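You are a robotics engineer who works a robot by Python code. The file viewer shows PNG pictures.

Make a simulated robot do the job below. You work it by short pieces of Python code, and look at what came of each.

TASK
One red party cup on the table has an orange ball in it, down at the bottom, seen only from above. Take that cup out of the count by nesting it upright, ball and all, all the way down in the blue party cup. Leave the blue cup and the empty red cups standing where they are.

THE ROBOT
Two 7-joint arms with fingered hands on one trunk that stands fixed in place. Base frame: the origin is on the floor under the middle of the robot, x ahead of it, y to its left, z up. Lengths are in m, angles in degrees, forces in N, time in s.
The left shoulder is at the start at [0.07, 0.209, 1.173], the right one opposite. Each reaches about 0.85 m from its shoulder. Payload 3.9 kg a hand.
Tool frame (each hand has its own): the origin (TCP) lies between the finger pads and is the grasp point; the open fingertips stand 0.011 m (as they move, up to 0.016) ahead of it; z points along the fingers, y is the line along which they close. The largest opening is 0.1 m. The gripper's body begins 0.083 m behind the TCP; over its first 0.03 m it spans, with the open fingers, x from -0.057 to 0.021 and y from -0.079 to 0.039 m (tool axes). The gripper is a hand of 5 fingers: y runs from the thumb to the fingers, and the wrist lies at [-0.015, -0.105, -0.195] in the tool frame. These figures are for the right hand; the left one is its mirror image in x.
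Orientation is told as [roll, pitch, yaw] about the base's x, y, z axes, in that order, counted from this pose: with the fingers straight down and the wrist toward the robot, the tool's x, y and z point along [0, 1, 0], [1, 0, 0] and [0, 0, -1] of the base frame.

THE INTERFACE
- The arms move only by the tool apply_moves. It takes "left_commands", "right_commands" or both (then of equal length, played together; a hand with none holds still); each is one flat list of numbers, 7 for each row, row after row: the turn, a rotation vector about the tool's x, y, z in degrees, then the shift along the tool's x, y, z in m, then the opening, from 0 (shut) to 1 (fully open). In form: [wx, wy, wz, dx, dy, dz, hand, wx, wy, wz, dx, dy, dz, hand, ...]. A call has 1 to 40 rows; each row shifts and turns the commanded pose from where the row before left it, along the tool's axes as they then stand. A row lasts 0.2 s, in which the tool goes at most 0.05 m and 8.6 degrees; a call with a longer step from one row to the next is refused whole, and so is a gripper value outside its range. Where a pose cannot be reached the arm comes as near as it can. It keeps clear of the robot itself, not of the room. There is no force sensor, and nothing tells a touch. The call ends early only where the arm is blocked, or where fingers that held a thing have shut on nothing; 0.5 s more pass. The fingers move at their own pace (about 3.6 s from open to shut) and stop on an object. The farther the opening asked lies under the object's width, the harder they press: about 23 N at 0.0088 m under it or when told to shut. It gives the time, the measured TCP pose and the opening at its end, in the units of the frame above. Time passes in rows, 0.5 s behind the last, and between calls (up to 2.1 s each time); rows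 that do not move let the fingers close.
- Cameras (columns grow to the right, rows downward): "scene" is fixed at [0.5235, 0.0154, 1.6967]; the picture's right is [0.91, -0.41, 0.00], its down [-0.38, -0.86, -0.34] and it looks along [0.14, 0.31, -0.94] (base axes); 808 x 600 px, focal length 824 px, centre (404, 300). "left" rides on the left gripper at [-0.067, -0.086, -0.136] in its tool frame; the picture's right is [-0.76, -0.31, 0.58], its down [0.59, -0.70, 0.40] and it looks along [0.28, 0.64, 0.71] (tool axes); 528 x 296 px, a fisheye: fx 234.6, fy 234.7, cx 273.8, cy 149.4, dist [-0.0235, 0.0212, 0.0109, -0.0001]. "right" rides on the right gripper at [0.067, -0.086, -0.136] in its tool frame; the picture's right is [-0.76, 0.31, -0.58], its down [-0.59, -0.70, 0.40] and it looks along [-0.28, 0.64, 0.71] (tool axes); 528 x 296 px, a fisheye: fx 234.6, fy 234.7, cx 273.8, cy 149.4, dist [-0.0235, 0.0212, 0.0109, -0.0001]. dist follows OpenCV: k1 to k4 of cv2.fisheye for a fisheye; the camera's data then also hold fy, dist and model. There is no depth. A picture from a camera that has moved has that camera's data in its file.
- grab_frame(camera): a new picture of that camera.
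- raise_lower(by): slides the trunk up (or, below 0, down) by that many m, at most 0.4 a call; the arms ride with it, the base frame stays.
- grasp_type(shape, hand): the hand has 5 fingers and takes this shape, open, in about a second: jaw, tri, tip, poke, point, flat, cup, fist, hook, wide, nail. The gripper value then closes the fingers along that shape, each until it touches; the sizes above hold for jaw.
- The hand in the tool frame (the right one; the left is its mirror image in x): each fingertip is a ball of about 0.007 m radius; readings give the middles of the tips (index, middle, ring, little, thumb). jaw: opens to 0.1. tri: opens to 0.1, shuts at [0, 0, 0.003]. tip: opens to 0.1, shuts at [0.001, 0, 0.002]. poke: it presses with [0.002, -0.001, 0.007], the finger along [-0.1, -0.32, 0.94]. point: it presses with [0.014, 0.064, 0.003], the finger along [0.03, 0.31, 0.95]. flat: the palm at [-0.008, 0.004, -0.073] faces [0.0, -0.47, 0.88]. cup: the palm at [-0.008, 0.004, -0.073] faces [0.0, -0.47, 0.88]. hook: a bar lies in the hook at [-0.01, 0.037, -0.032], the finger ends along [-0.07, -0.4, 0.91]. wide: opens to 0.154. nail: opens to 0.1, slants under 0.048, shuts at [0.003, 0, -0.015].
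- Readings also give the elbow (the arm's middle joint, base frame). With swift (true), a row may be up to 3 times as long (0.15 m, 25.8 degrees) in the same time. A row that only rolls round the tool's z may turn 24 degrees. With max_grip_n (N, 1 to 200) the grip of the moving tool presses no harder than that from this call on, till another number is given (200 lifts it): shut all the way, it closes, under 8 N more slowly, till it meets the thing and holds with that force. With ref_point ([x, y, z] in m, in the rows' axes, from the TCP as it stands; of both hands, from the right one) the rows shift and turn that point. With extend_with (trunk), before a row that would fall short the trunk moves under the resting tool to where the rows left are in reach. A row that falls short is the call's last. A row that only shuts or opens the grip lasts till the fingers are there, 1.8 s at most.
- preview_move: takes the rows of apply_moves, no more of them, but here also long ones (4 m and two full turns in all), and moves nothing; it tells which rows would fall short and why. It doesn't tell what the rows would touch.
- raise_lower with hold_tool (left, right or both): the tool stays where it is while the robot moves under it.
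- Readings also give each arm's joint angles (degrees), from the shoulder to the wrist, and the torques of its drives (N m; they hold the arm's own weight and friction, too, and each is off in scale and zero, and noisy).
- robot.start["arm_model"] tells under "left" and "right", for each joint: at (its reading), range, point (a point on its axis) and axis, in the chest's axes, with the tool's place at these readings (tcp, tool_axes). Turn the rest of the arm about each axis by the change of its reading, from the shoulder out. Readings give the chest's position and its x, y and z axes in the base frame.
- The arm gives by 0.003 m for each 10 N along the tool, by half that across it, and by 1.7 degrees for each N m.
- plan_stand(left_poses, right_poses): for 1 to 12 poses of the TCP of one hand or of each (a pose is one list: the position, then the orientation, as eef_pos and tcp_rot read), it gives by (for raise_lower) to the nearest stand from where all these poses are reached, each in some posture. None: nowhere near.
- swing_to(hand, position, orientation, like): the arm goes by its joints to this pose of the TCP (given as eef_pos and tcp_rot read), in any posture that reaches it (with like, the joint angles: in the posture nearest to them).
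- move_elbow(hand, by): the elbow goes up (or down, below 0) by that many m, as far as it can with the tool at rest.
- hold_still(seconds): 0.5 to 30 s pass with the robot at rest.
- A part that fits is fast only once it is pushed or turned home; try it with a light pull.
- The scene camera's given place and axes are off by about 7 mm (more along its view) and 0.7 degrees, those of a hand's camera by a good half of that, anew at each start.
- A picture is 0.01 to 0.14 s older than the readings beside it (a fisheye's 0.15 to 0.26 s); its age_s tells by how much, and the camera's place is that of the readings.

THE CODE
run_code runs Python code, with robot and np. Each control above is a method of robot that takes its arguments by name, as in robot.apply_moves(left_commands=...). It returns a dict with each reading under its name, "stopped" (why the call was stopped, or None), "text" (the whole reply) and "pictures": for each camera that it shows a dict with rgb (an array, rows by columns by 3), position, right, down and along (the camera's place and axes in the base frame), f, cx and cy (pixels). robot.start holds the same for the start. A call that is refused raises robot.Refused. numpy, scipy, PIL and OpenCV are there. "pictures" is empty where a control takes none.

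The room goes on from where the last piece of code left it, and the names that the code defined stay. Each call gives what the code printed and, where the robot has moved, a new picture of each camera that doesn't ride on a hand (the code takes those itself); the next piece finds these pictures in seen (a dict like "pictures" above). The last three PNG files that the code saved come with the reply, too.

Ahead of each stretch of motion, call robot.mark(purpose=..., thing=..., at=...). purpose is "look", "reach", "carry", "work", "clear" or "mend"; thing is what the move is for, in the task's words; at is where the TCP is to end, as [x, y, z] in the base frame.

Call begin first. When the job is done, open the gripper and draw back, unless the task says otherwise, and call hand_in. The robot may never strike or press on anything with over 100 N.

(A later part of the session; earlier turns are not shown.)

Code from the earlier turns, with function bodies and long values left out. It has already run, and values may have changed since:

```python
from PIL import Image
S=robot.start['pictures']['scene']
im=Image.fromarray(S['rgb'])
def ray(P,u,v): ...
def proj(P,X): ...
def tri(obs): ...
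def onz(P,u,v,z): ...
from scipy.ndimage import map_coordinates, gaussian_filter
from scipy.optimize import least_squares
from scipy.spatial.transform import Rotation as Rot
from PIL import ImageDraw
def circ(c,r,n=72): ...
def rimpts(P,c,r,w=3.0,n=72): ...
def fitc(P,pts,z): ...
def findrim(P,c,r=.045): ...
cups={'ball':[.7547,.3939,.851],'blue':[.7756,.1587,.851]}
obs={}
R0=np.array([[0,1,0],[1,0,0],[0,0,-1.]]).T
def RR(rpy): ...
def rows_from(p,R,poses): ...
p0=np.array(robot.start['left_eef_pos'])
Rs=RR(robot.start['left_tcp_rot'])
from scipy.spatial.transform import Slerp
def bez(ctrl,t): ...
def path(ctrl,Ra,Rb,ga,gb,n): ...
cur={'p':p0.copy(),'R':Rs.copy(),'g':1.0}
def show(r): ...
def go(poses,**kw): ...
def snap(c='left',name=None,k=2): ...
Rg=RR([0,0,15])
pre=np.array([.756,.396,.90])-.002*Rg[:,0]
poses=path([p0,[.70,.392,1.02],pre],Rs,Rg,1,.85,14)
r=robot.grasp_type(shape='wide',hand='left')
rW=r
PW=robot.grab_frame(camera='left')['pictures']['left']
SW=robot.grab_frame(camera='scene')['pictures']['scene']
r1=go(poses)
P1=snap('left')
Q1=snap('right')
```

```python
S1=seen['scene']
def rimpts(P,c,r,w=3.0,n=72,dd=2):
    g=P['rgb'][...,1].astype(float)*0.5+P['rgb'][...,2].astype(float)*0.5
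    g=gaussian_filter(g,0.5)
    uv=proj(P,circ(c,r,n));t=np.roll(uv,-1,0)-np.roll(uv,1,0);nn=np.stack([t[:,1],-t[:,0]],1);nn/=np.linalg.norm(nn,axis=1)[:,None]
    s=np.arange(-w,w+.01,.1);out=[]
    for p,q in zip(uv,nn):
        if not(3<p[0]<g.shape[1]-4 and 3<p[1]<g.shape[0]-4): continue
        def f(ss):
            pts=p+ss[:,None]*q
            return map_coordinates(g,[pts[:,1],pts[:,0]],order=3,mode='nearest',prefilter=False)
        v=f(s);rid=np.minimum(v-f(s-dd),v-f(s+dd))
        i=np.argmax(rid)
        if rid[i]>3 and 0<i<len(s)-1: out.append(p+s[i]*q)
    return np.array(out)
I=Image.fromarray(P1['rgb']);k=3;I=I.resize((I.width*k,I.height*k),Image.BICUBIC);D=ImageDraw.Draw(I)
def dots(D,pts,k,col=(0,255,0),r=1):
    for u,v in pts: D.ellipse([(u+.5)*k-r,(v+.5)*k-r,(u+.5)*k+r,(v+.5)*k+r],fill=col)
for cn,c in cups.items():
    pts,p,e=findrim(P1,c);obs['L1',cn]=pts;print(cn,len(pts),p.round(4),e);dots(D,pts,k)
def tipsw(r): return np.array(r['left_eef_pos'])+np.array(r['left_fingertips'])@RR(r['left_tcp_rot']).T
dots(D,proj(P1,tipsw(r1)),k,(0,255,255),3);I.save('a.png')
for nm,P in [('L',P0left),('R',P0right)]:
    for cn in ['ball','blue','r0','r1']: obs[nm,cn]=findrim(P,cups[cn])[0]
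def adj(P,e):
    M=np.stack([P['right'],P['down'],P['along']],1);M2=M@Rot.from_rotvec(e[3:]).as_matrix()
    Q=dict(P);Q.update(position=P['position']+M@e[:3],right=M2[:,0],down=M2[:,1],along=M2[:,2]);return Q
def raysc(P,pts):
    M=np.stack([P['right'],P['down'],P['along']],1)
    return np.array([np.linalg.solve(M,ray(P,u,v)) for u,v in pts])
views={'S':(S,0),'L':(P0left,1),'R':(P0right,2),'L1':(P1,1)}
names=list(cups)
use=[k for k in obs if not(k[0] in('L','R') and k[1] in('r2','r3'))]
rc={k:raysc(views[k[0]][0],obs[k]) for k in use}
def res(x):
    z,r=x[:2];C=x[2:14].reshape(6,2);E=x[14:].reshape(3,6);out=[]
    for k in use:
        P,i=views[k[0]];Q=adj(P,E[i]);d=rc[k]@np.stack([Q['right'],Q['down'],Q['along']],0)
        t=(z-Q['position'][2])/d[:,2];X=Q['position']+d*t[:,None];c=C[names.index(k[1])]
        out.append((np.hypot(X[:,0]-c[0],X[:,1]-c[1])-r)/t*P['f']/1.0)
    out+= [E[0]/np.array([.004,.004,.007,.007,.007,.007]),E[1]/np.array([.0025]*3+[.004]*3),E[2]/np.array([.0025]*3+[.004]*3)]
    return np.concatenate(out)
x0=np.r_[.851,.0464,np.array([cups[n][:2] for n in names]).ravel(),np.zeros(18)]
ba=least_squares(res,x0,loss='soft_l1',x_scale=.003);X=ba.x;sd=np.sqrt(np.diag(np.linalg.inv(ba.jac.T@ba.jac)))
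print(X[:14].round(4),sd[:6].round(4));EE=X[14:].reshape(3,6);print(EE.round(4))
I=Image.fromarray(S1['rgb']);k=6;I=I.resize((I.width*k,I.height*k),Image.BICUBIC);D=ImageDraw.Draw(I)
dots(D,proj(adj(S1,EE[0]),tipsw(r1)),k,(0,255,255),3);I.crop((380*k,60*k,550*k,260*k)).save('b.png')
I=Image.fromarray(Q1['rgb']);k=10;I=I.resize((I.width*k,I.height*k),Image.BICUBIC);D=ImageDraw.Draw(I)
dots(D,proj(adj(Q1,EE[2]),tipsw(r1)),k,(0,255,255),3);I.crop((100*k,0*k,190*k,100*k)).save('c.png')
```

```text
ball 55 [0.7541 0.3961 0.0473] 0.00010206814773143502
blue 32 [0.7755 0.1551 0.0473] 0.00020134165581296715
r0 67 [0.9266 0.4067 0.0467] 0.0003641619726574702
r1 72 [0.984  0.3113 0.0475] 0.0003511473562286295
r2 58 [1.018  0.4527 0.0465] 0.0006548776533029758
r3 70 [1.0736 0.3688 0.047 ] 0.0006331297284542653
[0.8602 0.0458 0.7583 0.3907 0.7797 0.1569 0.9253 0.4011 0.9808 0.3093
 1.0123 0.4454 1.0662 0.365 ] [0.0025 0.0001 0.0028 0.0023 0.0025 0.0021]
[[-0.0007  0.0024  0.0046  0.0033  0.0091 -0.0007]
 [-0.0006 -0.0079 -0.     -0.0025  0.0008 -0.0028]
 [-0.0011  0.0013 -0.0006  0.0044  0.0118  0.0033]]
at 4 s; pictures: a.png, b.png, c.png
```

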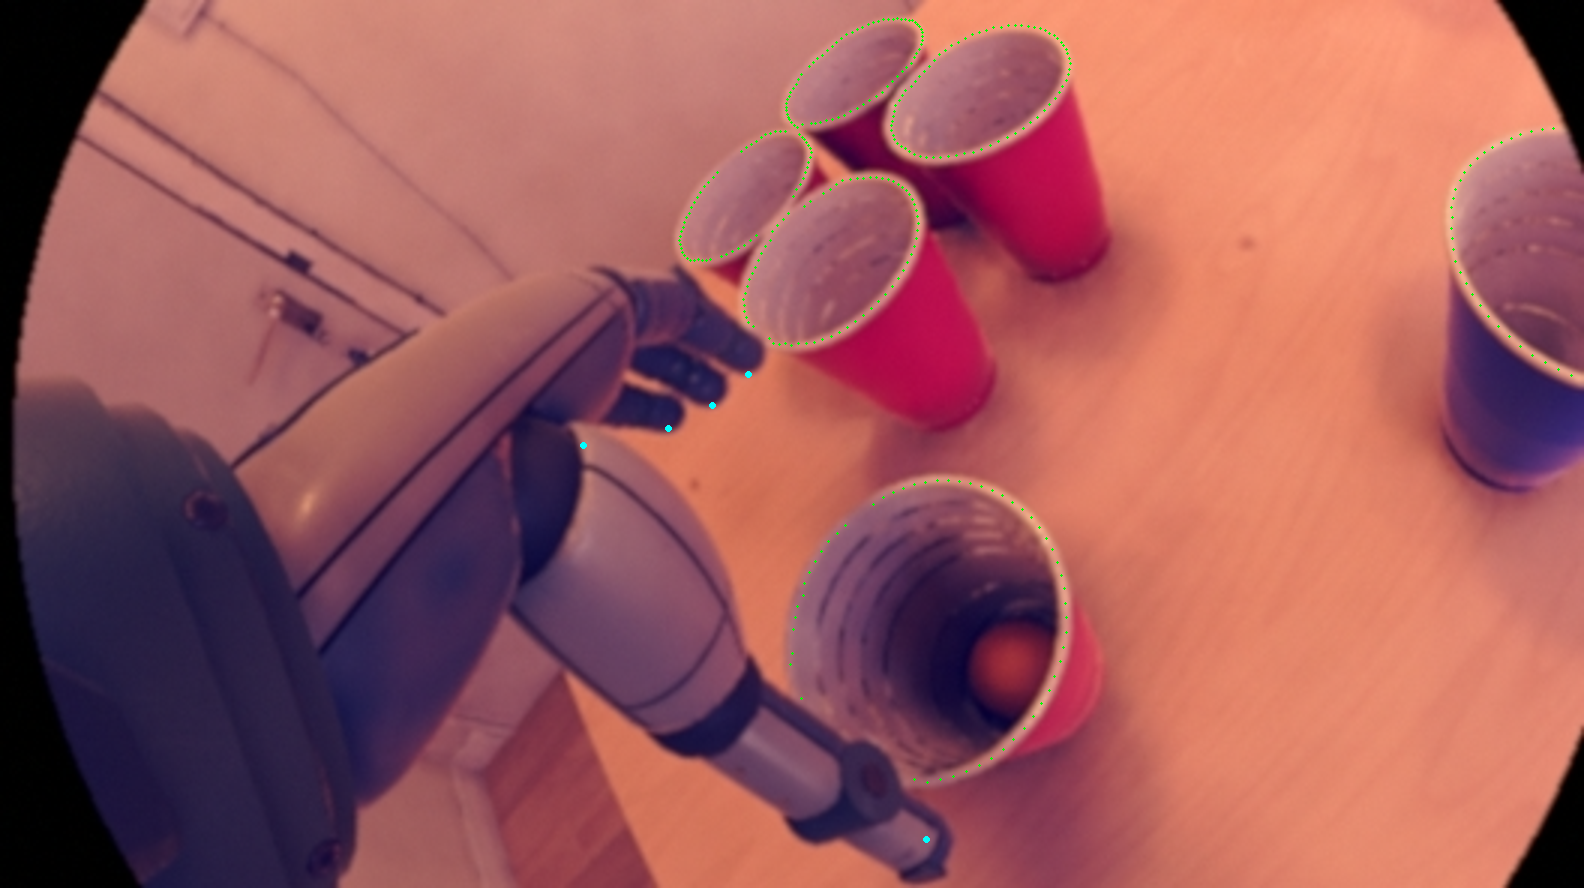

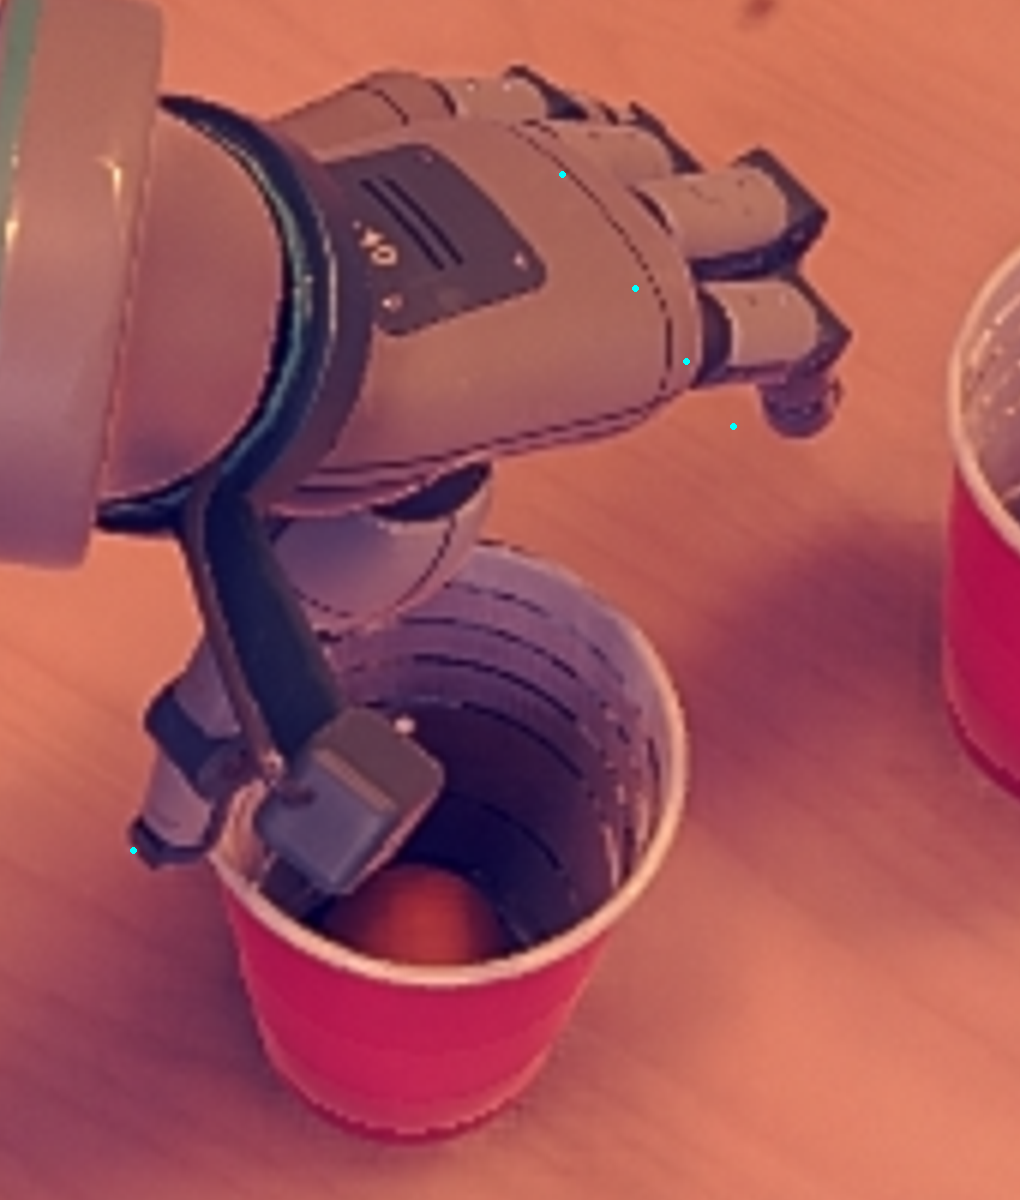

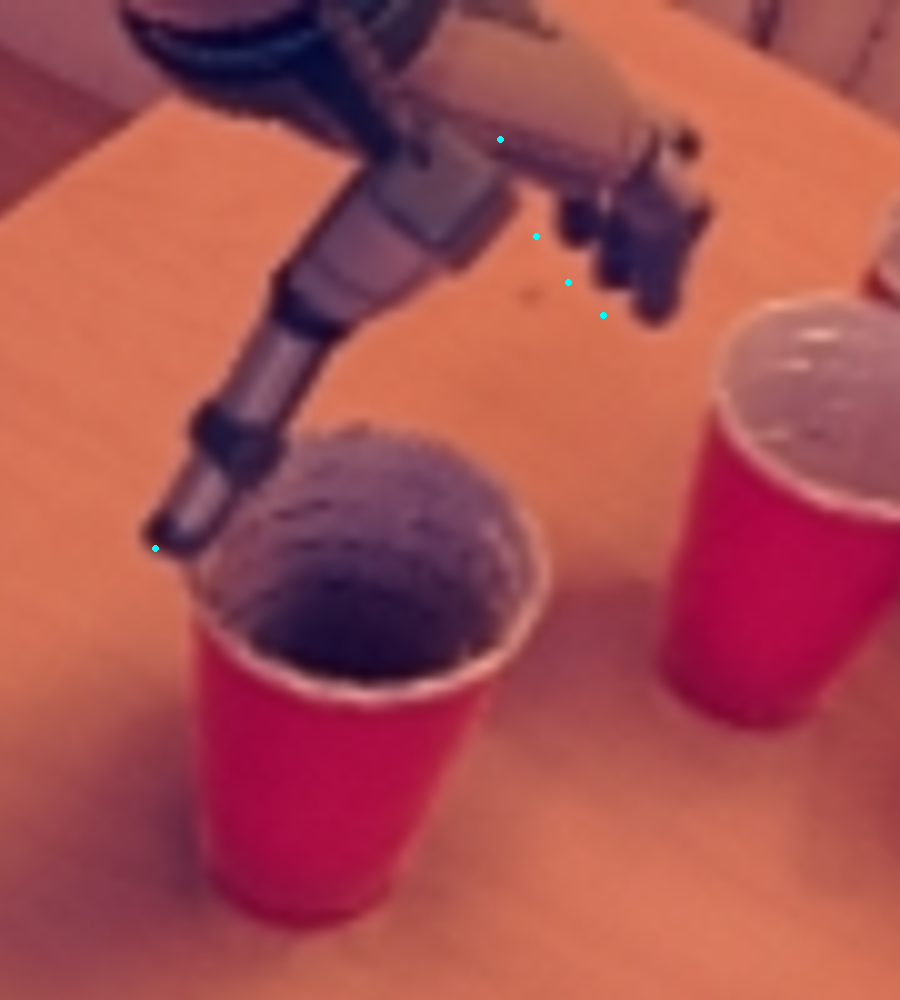

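```python
def crop(P,box,k,pts=None):
    I=Image.fromarray(P['rgb']).crop(box);I=I.resize((I.width*k,I.height*k),Image.BICUBIC)
    I=Image.fromarray((255*(np.array(I)/255.)**.7).astype(np.uint8))
    if pts is not None: dots(ImageDraw.Draw(I),np.array(pts)-box[:2],k,(0,255,255),3)
    return I
def sheet(ims,cols,name):
    w=max(i.width for i in ims);h=max(i.height for i in ims);A=Image.new('RGB',(w*cols,h*((len(ims)+cols-1)//cols)))
    for j,i in enumerate(ims): A.paste(i,(w*(j%cols),h*(j//cols)))
    A.save(name)
ims=[]
for P,r in [(P0left,robot.start),(PW,rW),(P1,r1)]: ims.append(crop(P,(200,90,270,160),7,proj(P,tipsw(r))))
for P,r in [(P0left,robot.start),(PW,rW),(P1,r1)]: ims.append(crop(P,(260,230,330,300),7,proj(P,tipsw(r))))
sheet(ims,3,'a.png')
sheet([crop(S,(70,110,250,290),4,proj(S,tipsw(robot.start))),crop(SW,(70,110,250,290),4,proj(SW,tipsw(rW))),crop(S1,(380,60,560,240),4,proj(S1,tipsw(r1))),crop(Q1,(100,0,190,90),8,proj(Q1,tipsw(r1)))],2,'b.png')
tr=np.array(robot.start['right_eef_pos'])+np.array(robot.start['right_fingertips'])@RR(robot.start['right_tcp_rot']).T
crop(Q1,(210,90,380,296),5,proj(Q1,tr)).save('c.png')
```

```text
at 4 s; pictures: a.png, b.png, c.png
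```

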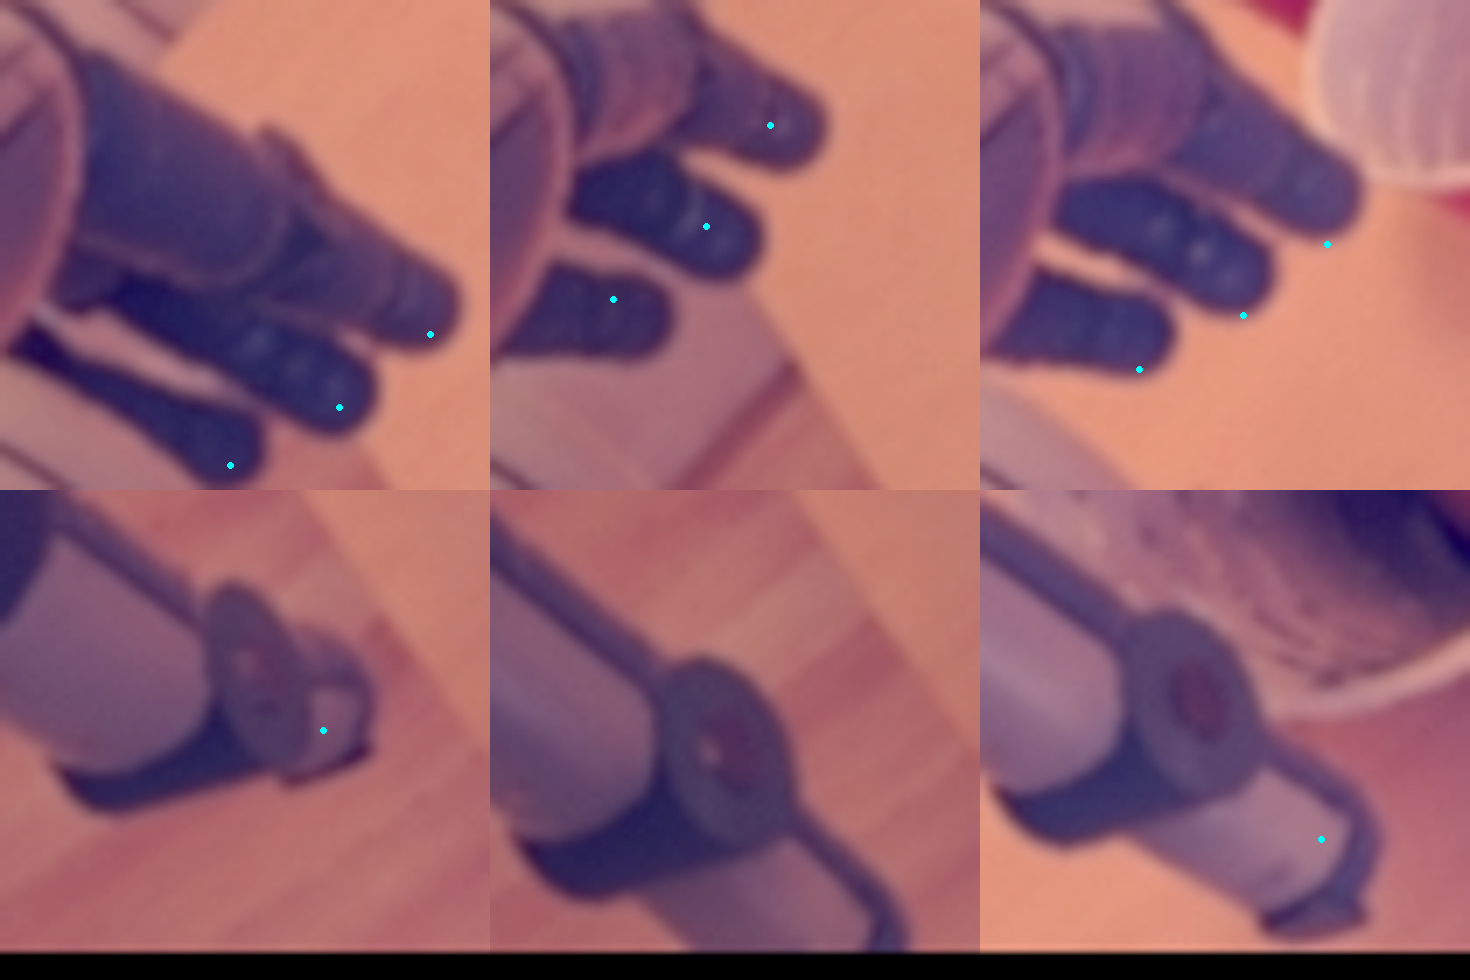

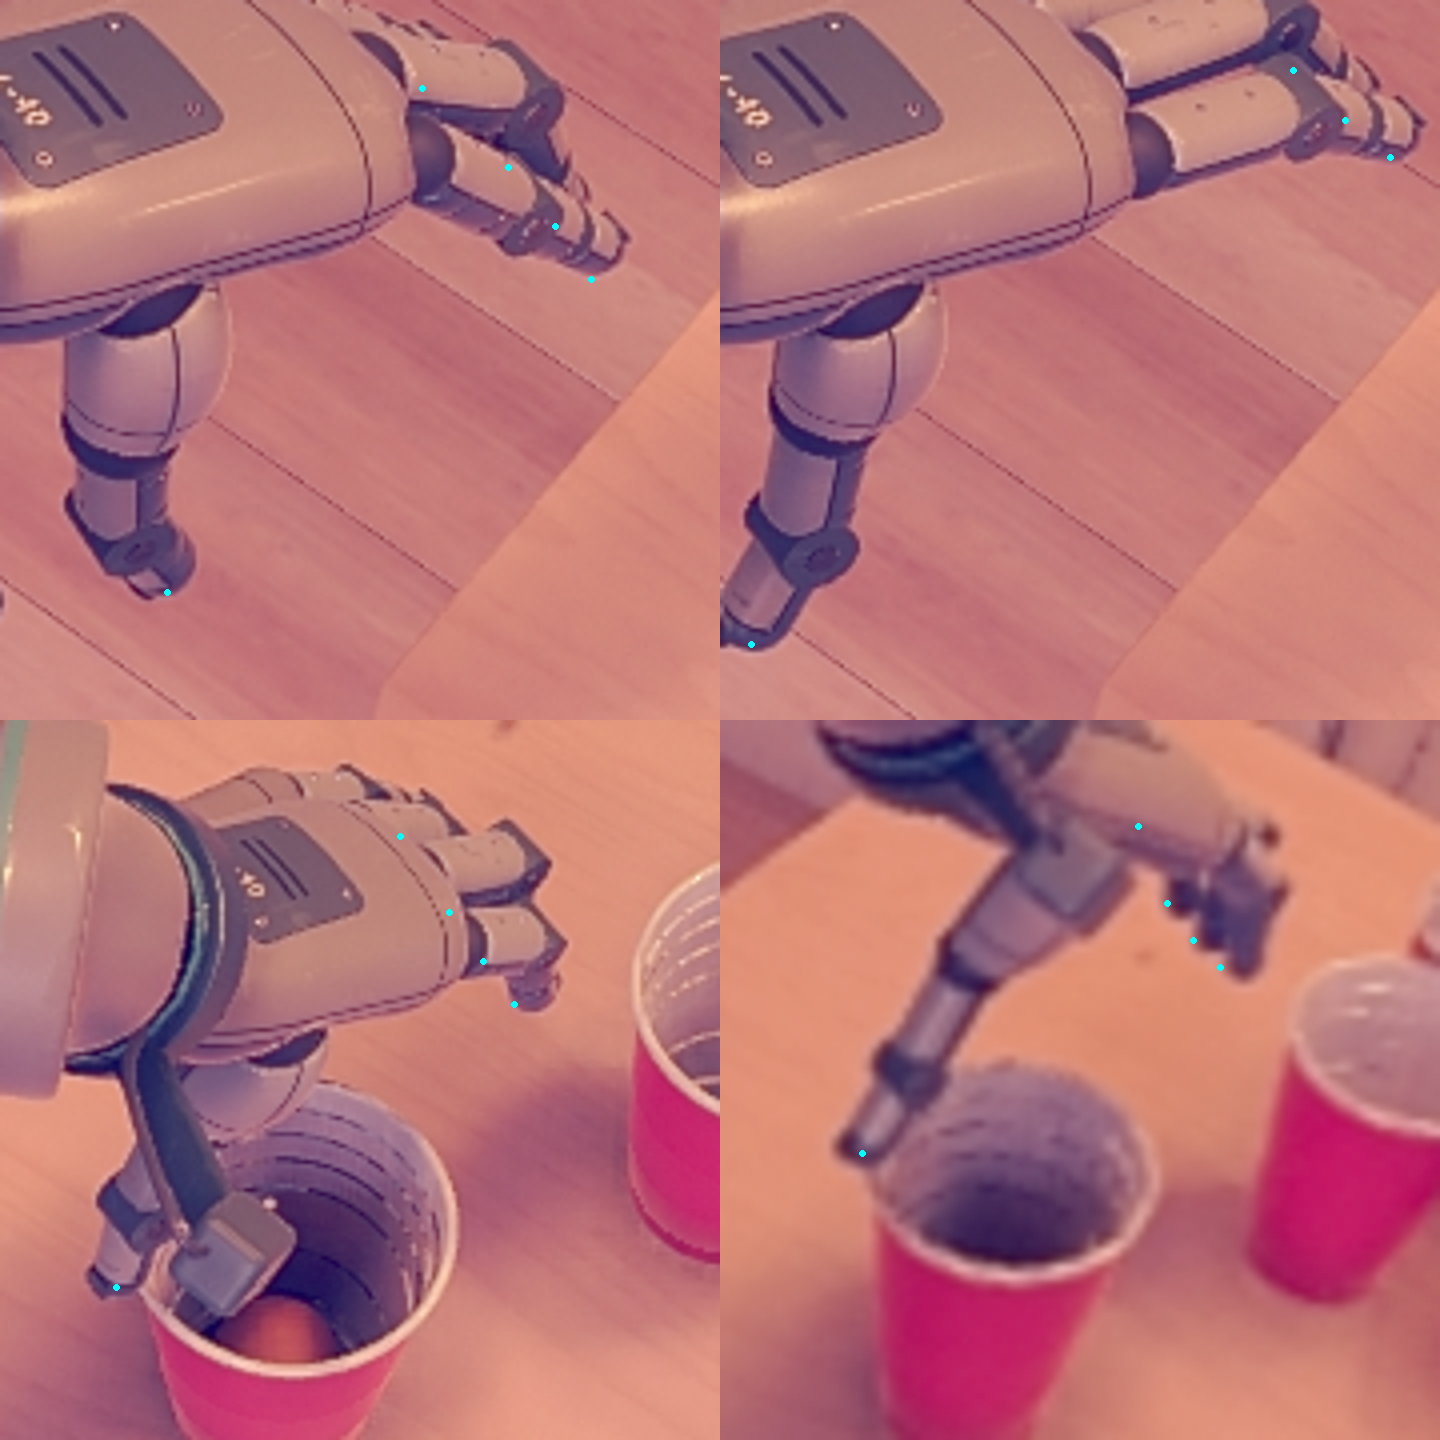

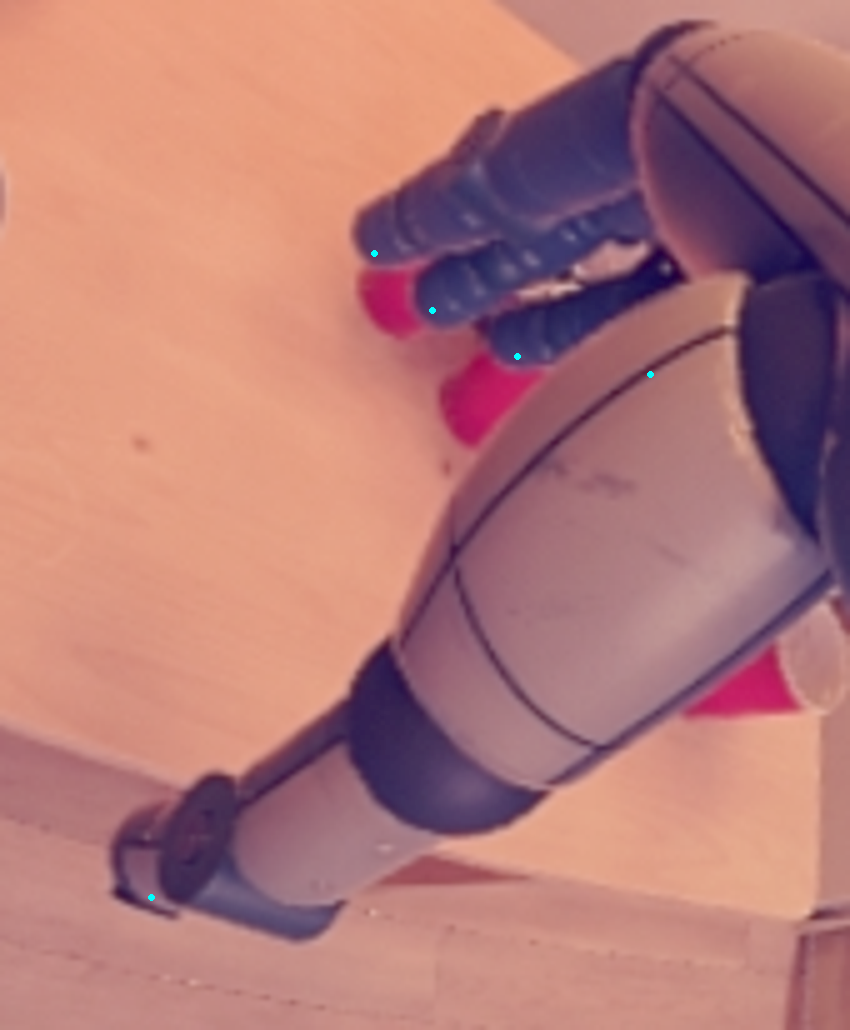

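```python
r=robot.grab_frame(camera='left');print(r['text']);P1b=r['pictures']['left']
S1b=robot.grab_frame(camera='scene')['pictures']['scene'];Q1b=robot.grab_frame(camera='right')['pictures']['right']
pv=robot.preview_move(left_commands=[0,0,0,0,0,0,.85]);print(pv['text'])
tw=np.array(pv['left fingertips at the last pose, as now bent (base frame)'])
print(((tw-np.array(r1['left_eef_pos']))@RR(r1['left_tcp_rot'])).round(4))
print(P1['position'],P1b['position'],P1['along'],P1b['along'])
sheet([crop(P1b,(200,90,270,160),10,proj(P1b,tw)),crop(P1b,(260,230,330,300),10,proj(P1b,tw)),crop(S1b,(380,60,560,240),4,proj(S1b,tw)),crop(Q1b,(100,0,190,90),8,proj(Q1b,tw))],2,'b.png')
for cn,c in cups.items():
    pts,p,e=findrim(P1b,c);print(cn,len(pts),p.round(4),e)
```

```text
taken
every row is in reach
left fingertips at the last pose, as now bent (base frame): [[0.823, 0.407, 0.908], [0.823, 0.424, 0.906], [0.819, 0.44, 0.909], [0.81, 0.455, 0.931], [0.691, 0.376, 0.9]]
[[-0.0066  0.0685 -0.0085]
 [ 0.0098  0.0729 -0.0064]
 [ 0.0263  0.0732 -0.0094]
 [ 0.0432  0.0683 -0.0313]
 [-0.0024 -0.067   0.    ]]
[0.6889 0.3072 1.0356] [0.6889 0.3072 1.0356] [ 0.5452  0.4402 -0.7134] [ 0.5452  0.4402 -0.7134]
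ball 54 [0.754  0.3962 0.0474] 0.00010624617650379156
blue 32 [0.7755 0.1552 0.0472] 0.00015844207606537444
r0 69 [0.9265 0.4067 0.0467] 0.00034844671087395224
r1 72 [0.984  0.3113 0.0475] 0.0003792894122789034
r2 58 [1.018  0.4527 0.0466] 0.000861636355824761
r3 71 [1.0735 0.3687 0.047 ] 0.0006232499117211215
at 4 s; pictures: scene, b.png
```

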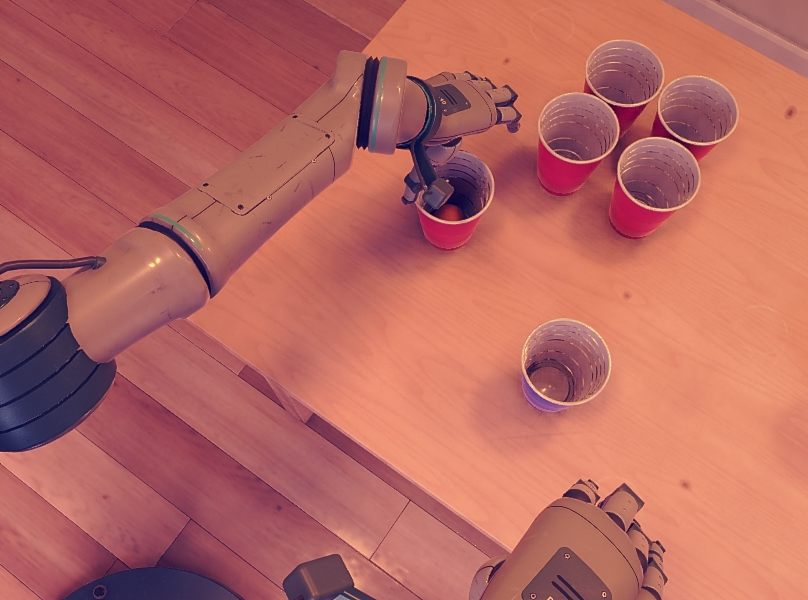

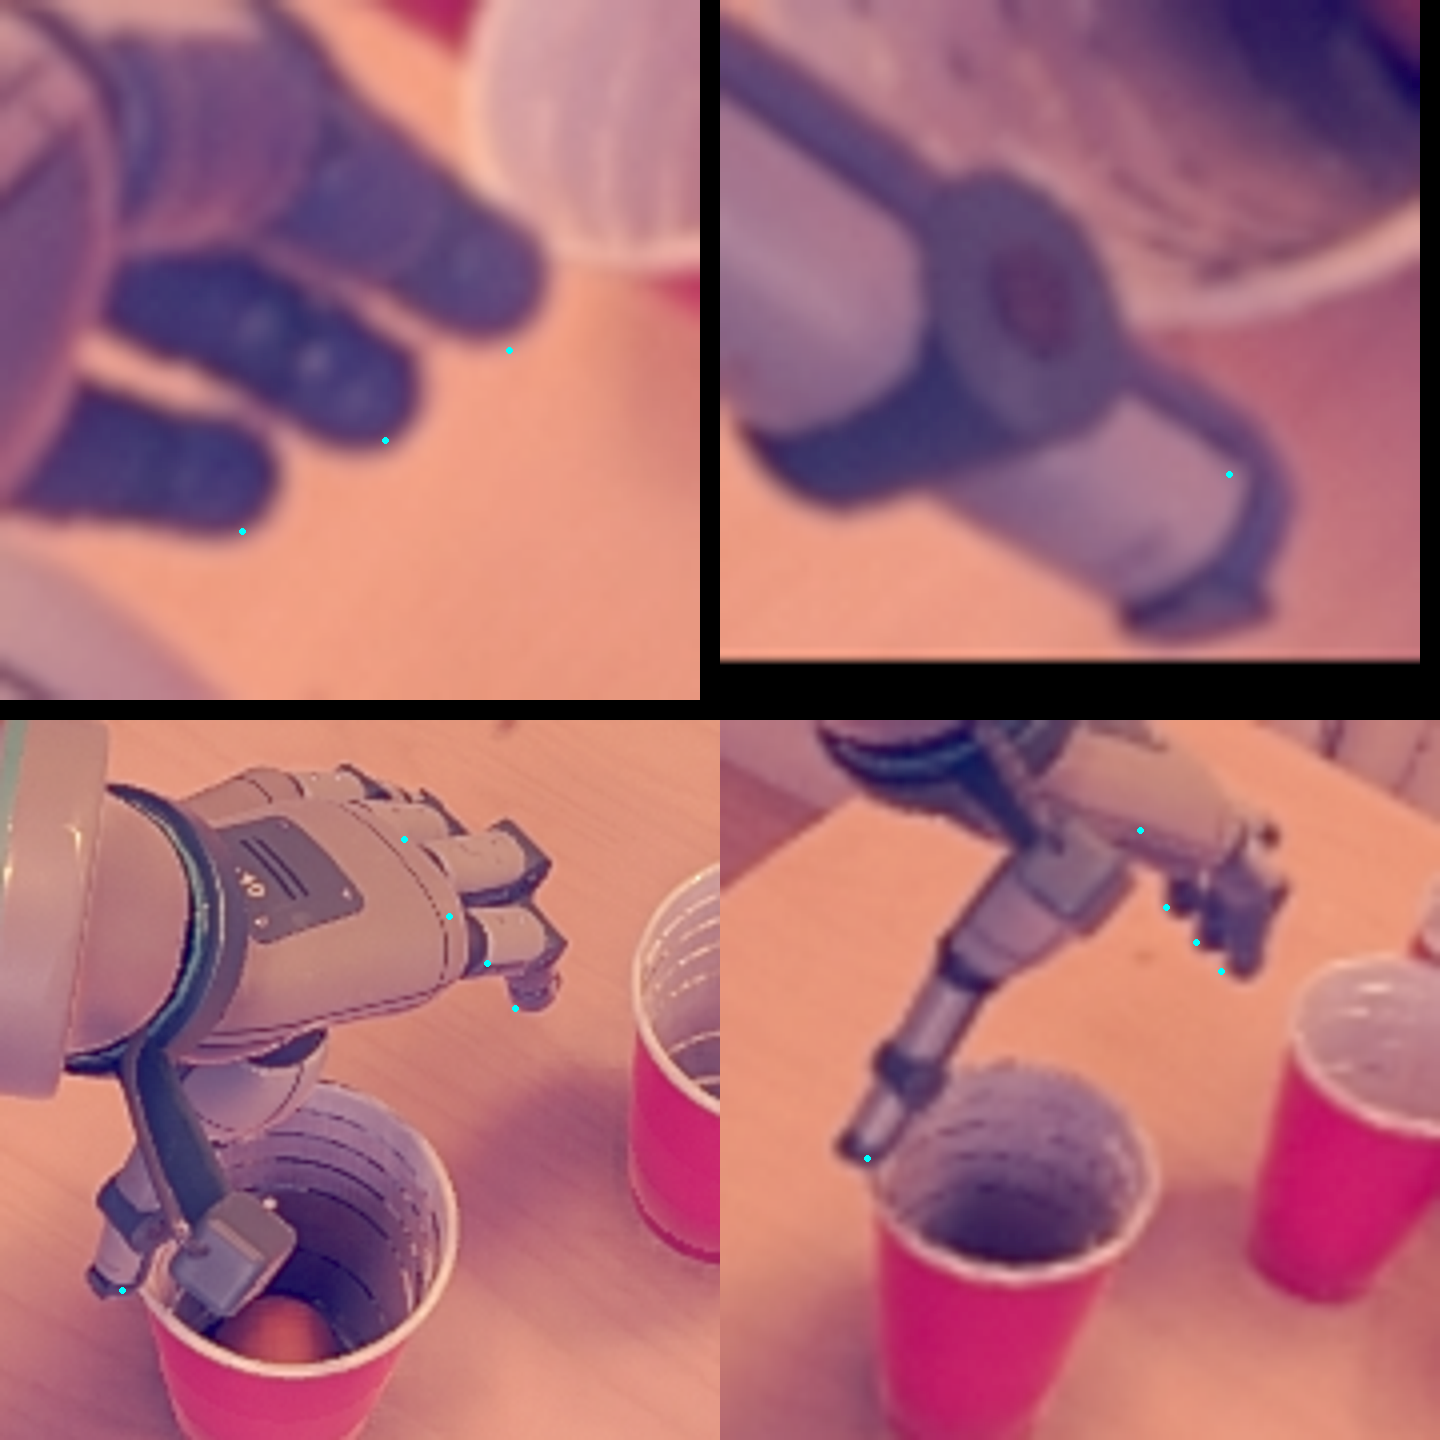

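```python
def knot(P,u,v):
    g=gaussian_filter(P['rgb'][...,:2].astype(float).sum(2),1.2)-gaussian_filter(P['rgb'][...,:2].astype(float).sum(2),4)
    uu,vv=np.meshgrid(np.arange(u-3,u+3,.1),np.arange(v-3,v+3,.1));w=map_coordinates(g,[vv,uu],order=3);i=np.argmin(w);return np.array([uu.ravel()[i],vv.ravel()[i]])
kn=[('S',0,626.5,295.5),('L',0,382,45),('R',0,204,108.5),('L1',0,415,80.5),('S',1,685.5,484.5),('L',1,462,28.5),('R',1,238,178),('S',2,506,61),('L',2,273,91),('R',2,152.5,29),('L1',2,231,161)]
kn=[(a,b,knot(views[a][0],u,v)) for a,b,u,v in kn]
K0=np.array([tri([(views[a][0],*uv) for a,b,uv in kn if b==j])[0] for j in range(3)]);print(K0)
use=[k for k in obs if not(k[0] in('L','R') and k[1] in('r0','r1','r2','r3'))]
vn=['L','R','L1']
def cam(x,v):
    E=x[14:32].reshape(3,6);N=x[32:50].reshape(3,6);P,i=views[v];Q=adj(P,E[i])
    return adj(Q,N[vn.index(v)]) if v in vn else Q
def res(x):
    z,r=x[:2];C=x[2:14].reshape(6,2);E=x[14:32].reshape(3,6);N=x[32:50].reshape(3,6);zt=x[50];K=x[51:57].reshape(3,2);out=[]
    for k in use:
        Q=cam(x,k[0]);d=rc[k]@np.stack([Q['right'],Q['down'],Q['along']],0)
        t=(z-Q['position'][2])/d[:,2];X=Q['position']+d*t[:,None];c=C[names.index(k[1])]
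        out.append((np.hypot(X[:,0]-c[0],X[:,1]-c[1])-r)/t*Q['f']/(3 if k[0] in('L','R') else 1.2))
    for a,b,uv in kn: out.append((proj(cam(x,a),[*K[b],zt])[0]-uv)/.4)
    t=tipsw(r1)[1];out.append((proj(adj(P1,E[1]),t)[0]-proj(P1,t)[0]-[0,-1])/1.5)
    out+= [E[0]/np.array([.004,.004,.007,.007,.007,.007]),E[1]/np.array([.0025,.0025,.004]+[.004]*3),E[2]/np.array([.0025,.0025,.004]+[.004]*3),(N/np.array([.0005]*3+[.002]*3)).ravel()]
    return np.concatenate(out)
x0=np.r_[.851,.0464,np.array([cups[n][:2] for n in names]).ravel(),np.zeros(36),.736,K0[:,:2].ravel()]
ba=least_squares(res,x0,x_scale=.003);X=ba.x;sd=np.sqrt(np.diag(np.linalg.inv(ba.jac.T@ba.jac)))
print(X[:14].round(4),sd[:6].round(4),'table',X[50]);EE=X[14:32].reshape(3,6);print(EE.round(4));print(X[32:50].reshape(3,6).round(4));print(ba.fun[-58:-36].round(1))
zr,rr=X[:2];Cb=X[2:4].copy();Cbl=X[4:6].copy();zt=X[50]
ims=[]
for v,box,k in [('S',(400,135,510,265),6),('R',(105,30,170,100),10),('L',(290,55,365,130),9),('S',(510,305,620,425),6)]:
    Q=cam(X,v);pts=np.vstack([circ([*c,z],r_,24) for c in (Cb,Cbl) for z,r_ in [(zr,rr),(zt,.029)]]);ims.append(crop(Q,box,k,proj(Q,pts)))
sheet(ims,2,'a.png')
```

```text
[[ 0.91696754  0.22437601  0.73840464]
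 [ 0.86706724 -0.00369131  0.73442512]
 [ 0.93302816  0.59078531  0.74165214]]
[0.856  0.0458 0.7527 0.3943 0.7747 0.1601 0.9195 0.4047 0.9749 0.3131
 1.0062 0.4492 1.06   0.3687] [0.0026 0.0002 0.0022 0.002  0.0022 0.0016] table 0.7371092888248771
[[-0.0003  0.0051  0.0079  0.0055  0.0017 -0.0015]
 [-0.001  -0.0005  0.0013 -0.0032  0.0023 -0.0031]
 [-0.0012  0.0005 -0.0019 -0.0006  0.0014  0.0008]]
[[-0.0001 -0.0001 -0.0001  0.0004  0.0002 -0.0007]
 [-0.      0.     -0.     -0.0001  0.0004  0.0002]
 [ 0.     -0.      0.0001 -0.001   0.0002 -0.    ]]
[ 0.1  0.   0.2  0.5  0.  -0.1 -0.3 -0.4  0.7 -0.5  0.6  0.1 -0.8 -0.8
  0.1  0.6  0.7 -0.5  1.9 -0.7  0.3  0.4]
at 4 s; pictures: a.png
```

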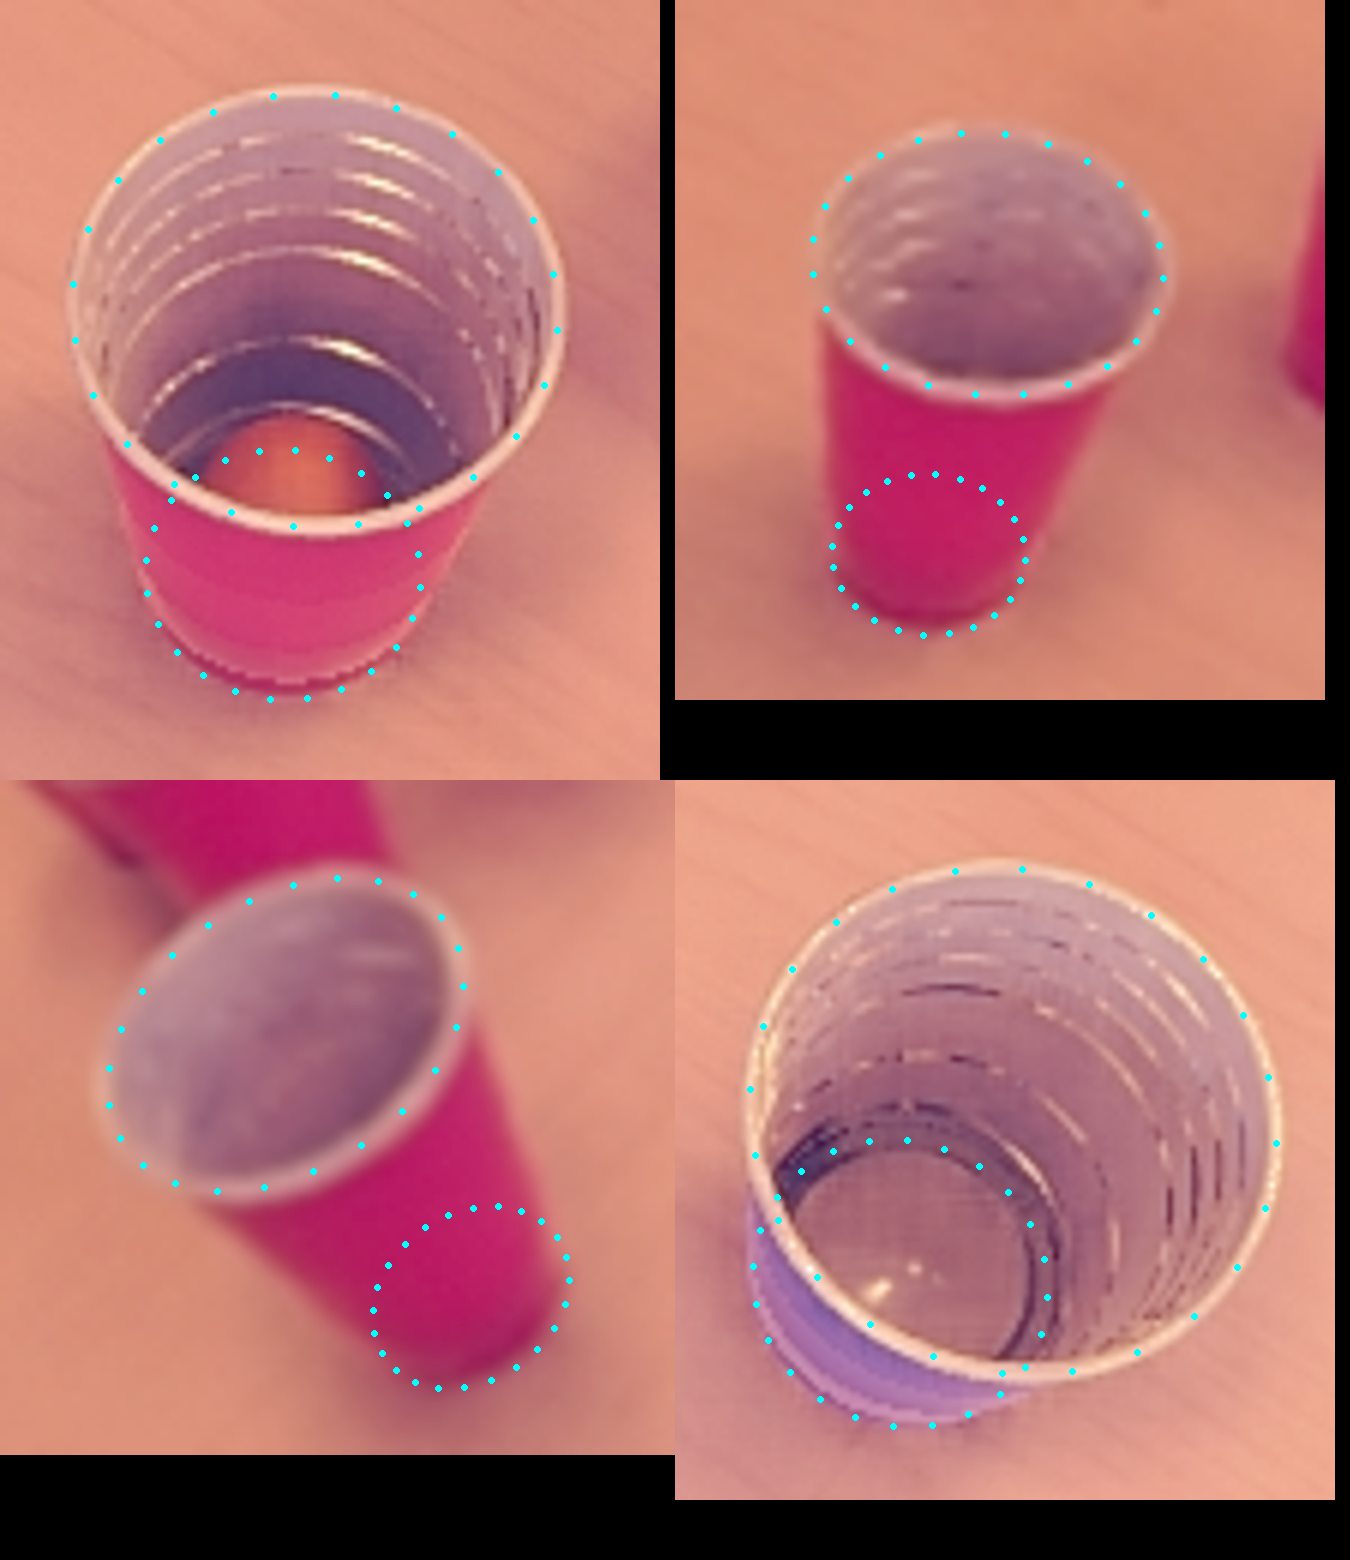

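```python
pg=np.array([Cb[0],Cb[1],.8495])-.002*Rg[:,0]
robot.mark(purpose='reach',thing='red party cup with the orange ball',at=pg.tolist())
poses=path([cur['p'],pg+[0,0,.03],pg],Rg,Rg,.85,.76,6)+[(pg,Rg,0.0)]
r2=go(poses,max_grip_n=4)
P2=snap('left');Q2=robot.grab_frame(camera='right')['pictures']['right'];crop(Q2,(100,10,190,100),9).save('c.png')
```

```text
stopped None
t 8.0
left_eef_pos [0.7522, 0.393, 0.8486]
left_tcp_rot [0.2, 0.1, 14.9]
left_opening 0.0879
left_fingertips [[-0.0064, 0.0526, 0.0011], [0.0115, 0.0466, 0.0037], [0.028, 0.0462, 0.0007], [0.0432, 0.0457, -0.0167], [0.0001, -0.0516, 0.0027]]
left_joint angles [89.9, 2.9, -47.9, 33.5, -121.4, 38.4, 145.5]
left_joint torques [21.8, -0.08, -3.29, -4.87, 0.1, -0.49, -0.02]
left_elbow [0.3583, 0.2438, 1.1524]
chest position [-0.0007, 0.0008, 1.1725]
at 8 s; pictures: scene, left.png, c.png
```

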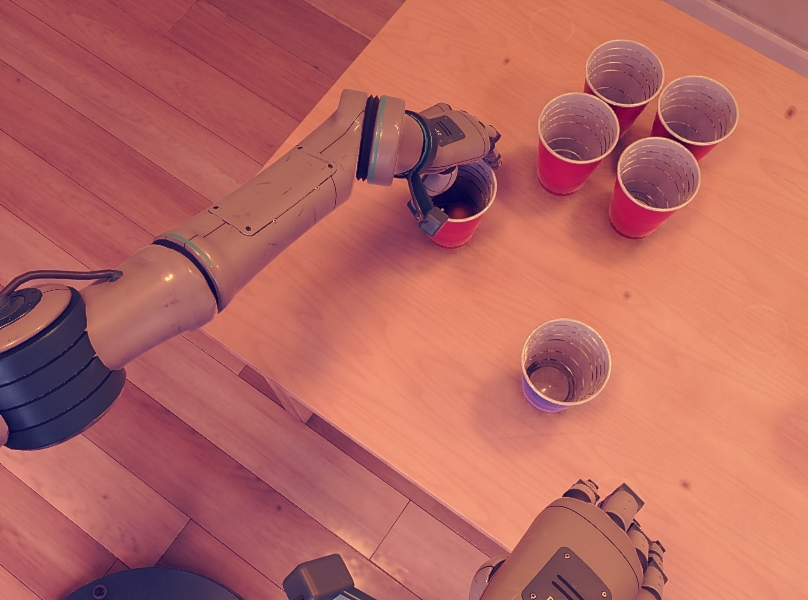

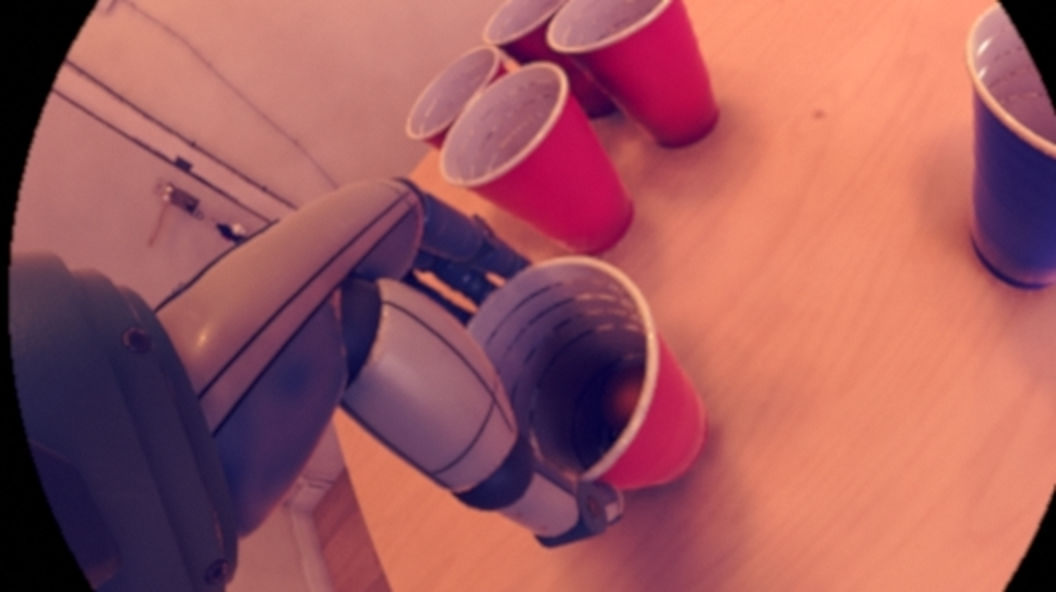

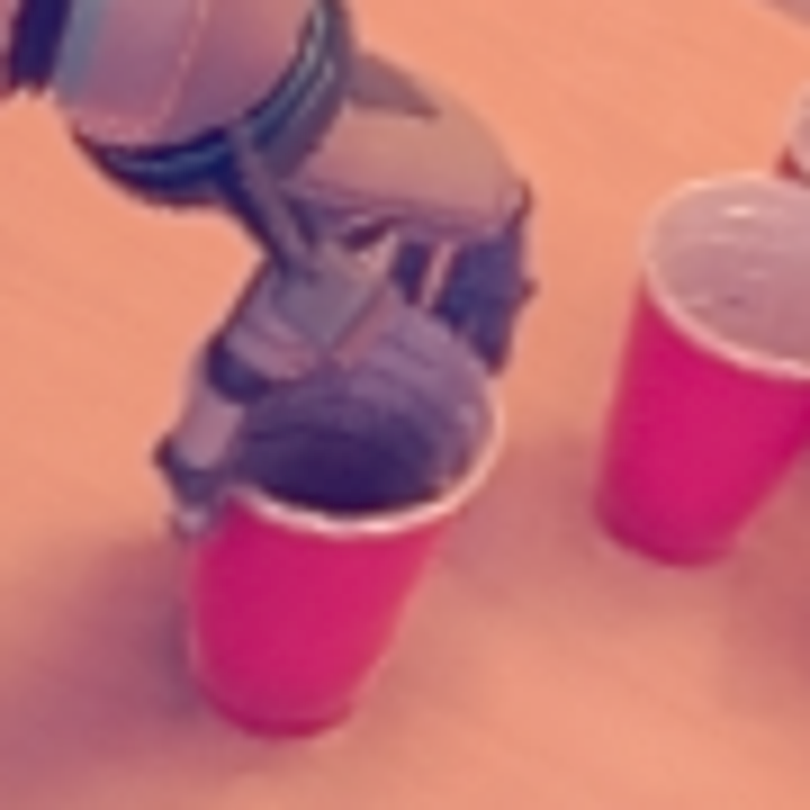

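```python
def circ3(c,tilt,r,n=72,dz=0):
    M=Rot.from_rotvec([tilt[0],tilt[1],0]).as_matrix()
    return np.array(c)+(circ([0,0,dz],r,n))@M.T
def rimpts3(P,X3,w=3.0,dd=2,thr=5):
    g=gaussian_filter(P['rgb'][...,1:].astype(float).mean(2),0.5)
    uv=proj(P,X3);t=np.roll(uv,-1,0)-np.roll(uv,1,0);nn=np.stack([t[:,1],-t[:,0]],1);nn/=np.linalg.norm(nn,axis=1)[:,None]
    s=np.arange(-w,w+.01,.1);out=[]
    for p,q in zip(uv,nn):
        if not(3<p[0]<g.shape[1]-4 and 3<p[1]<g.shape[0]-4): continue
        f=lambda ss: map_coordinates(g,[(p+ss[:,None]*q)[:,1],(p+ss[:,None]*q)[:,0]],order=3,mode='nearest',prefilter=False)
        v=f(s);rid=np.minimum(v-f(s-dd),v-f(s+dd));i=np.argmax(rid)
        if rid[i]>thr and 0<i<len(s)-1: out.append(p+s[i]*q)
    return np.array(out).reshape(-1,2)
def fit3(Ps,c,tilt=(0,0),ws=(4,3,2)):
    x=np.r_[c,tilt]
    for w in ws:
        D=[np.array([ray(P,*uv) for uv in rimpts3(P,circ3(x[:3],x[3:],rr,120),w)]).reshape(-1,3) for P in Ps]
        def f(x):
            n=Rot.from_rotvec([x[3],x[4],0]).apply([0,0,1.]);o=[]
            for P,d in zip(Ps,D):
                t=((x[:3]-P['position'])@n)/(d@n);o.append((np.linalg.norm(P['position']+d*t[:,None]-x[:3],axis=1)-rr)/t*P['f'])
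            return np.r_[np.concatenate(o),x[3:]/.3]
        s=least_squares(f,x,loss='cauchy',f_scale=.4,x_scale=[.002]*3+[.02]*2);x=s.x
    print('n',[len(d) for d in D],'c',x[:3].round(4),'tilt',np.degrees(x[3:]).round(1),'res',np.median(abs(s.fun)).round(2))
    return x
def three():
    return [adj(robot.grab_frame(camera=c)['pictures'][c],EE[i]) for i,c in enumerate(['scene','left','right'])]
def overlay(Ps,pts,name,pad=12,draw=True):
    ims=[]
    for P in Ps:
        uv=proj(P,pts);lo=(uv.min(0)-pad).astype(int);hi=(uv.max(0)+pad).astype(int);k=max(1,int(700/max(hi-lo)))
        ims.append(crop(P,(lo[0],lo[1],hi[0],hi[1]),k,uv if draw else None))
    sheet(ims,3,name)
Ps=three();x2=fit3(Ps,[Cb[0]+.002,Cb[1],zr])
overlay(Ps,np.vstack([circ3(x2[:3],x2[3:],rr,24),circ3(x2[:3],x2[3:],.0283,24,-.118)]),'a.png')
```

```text
n [50, 57, 66] c [0.7557 0.3932 0.8607] tilt [0.9 3.5] res 0.26
at 8 s; pictures: a.png
```

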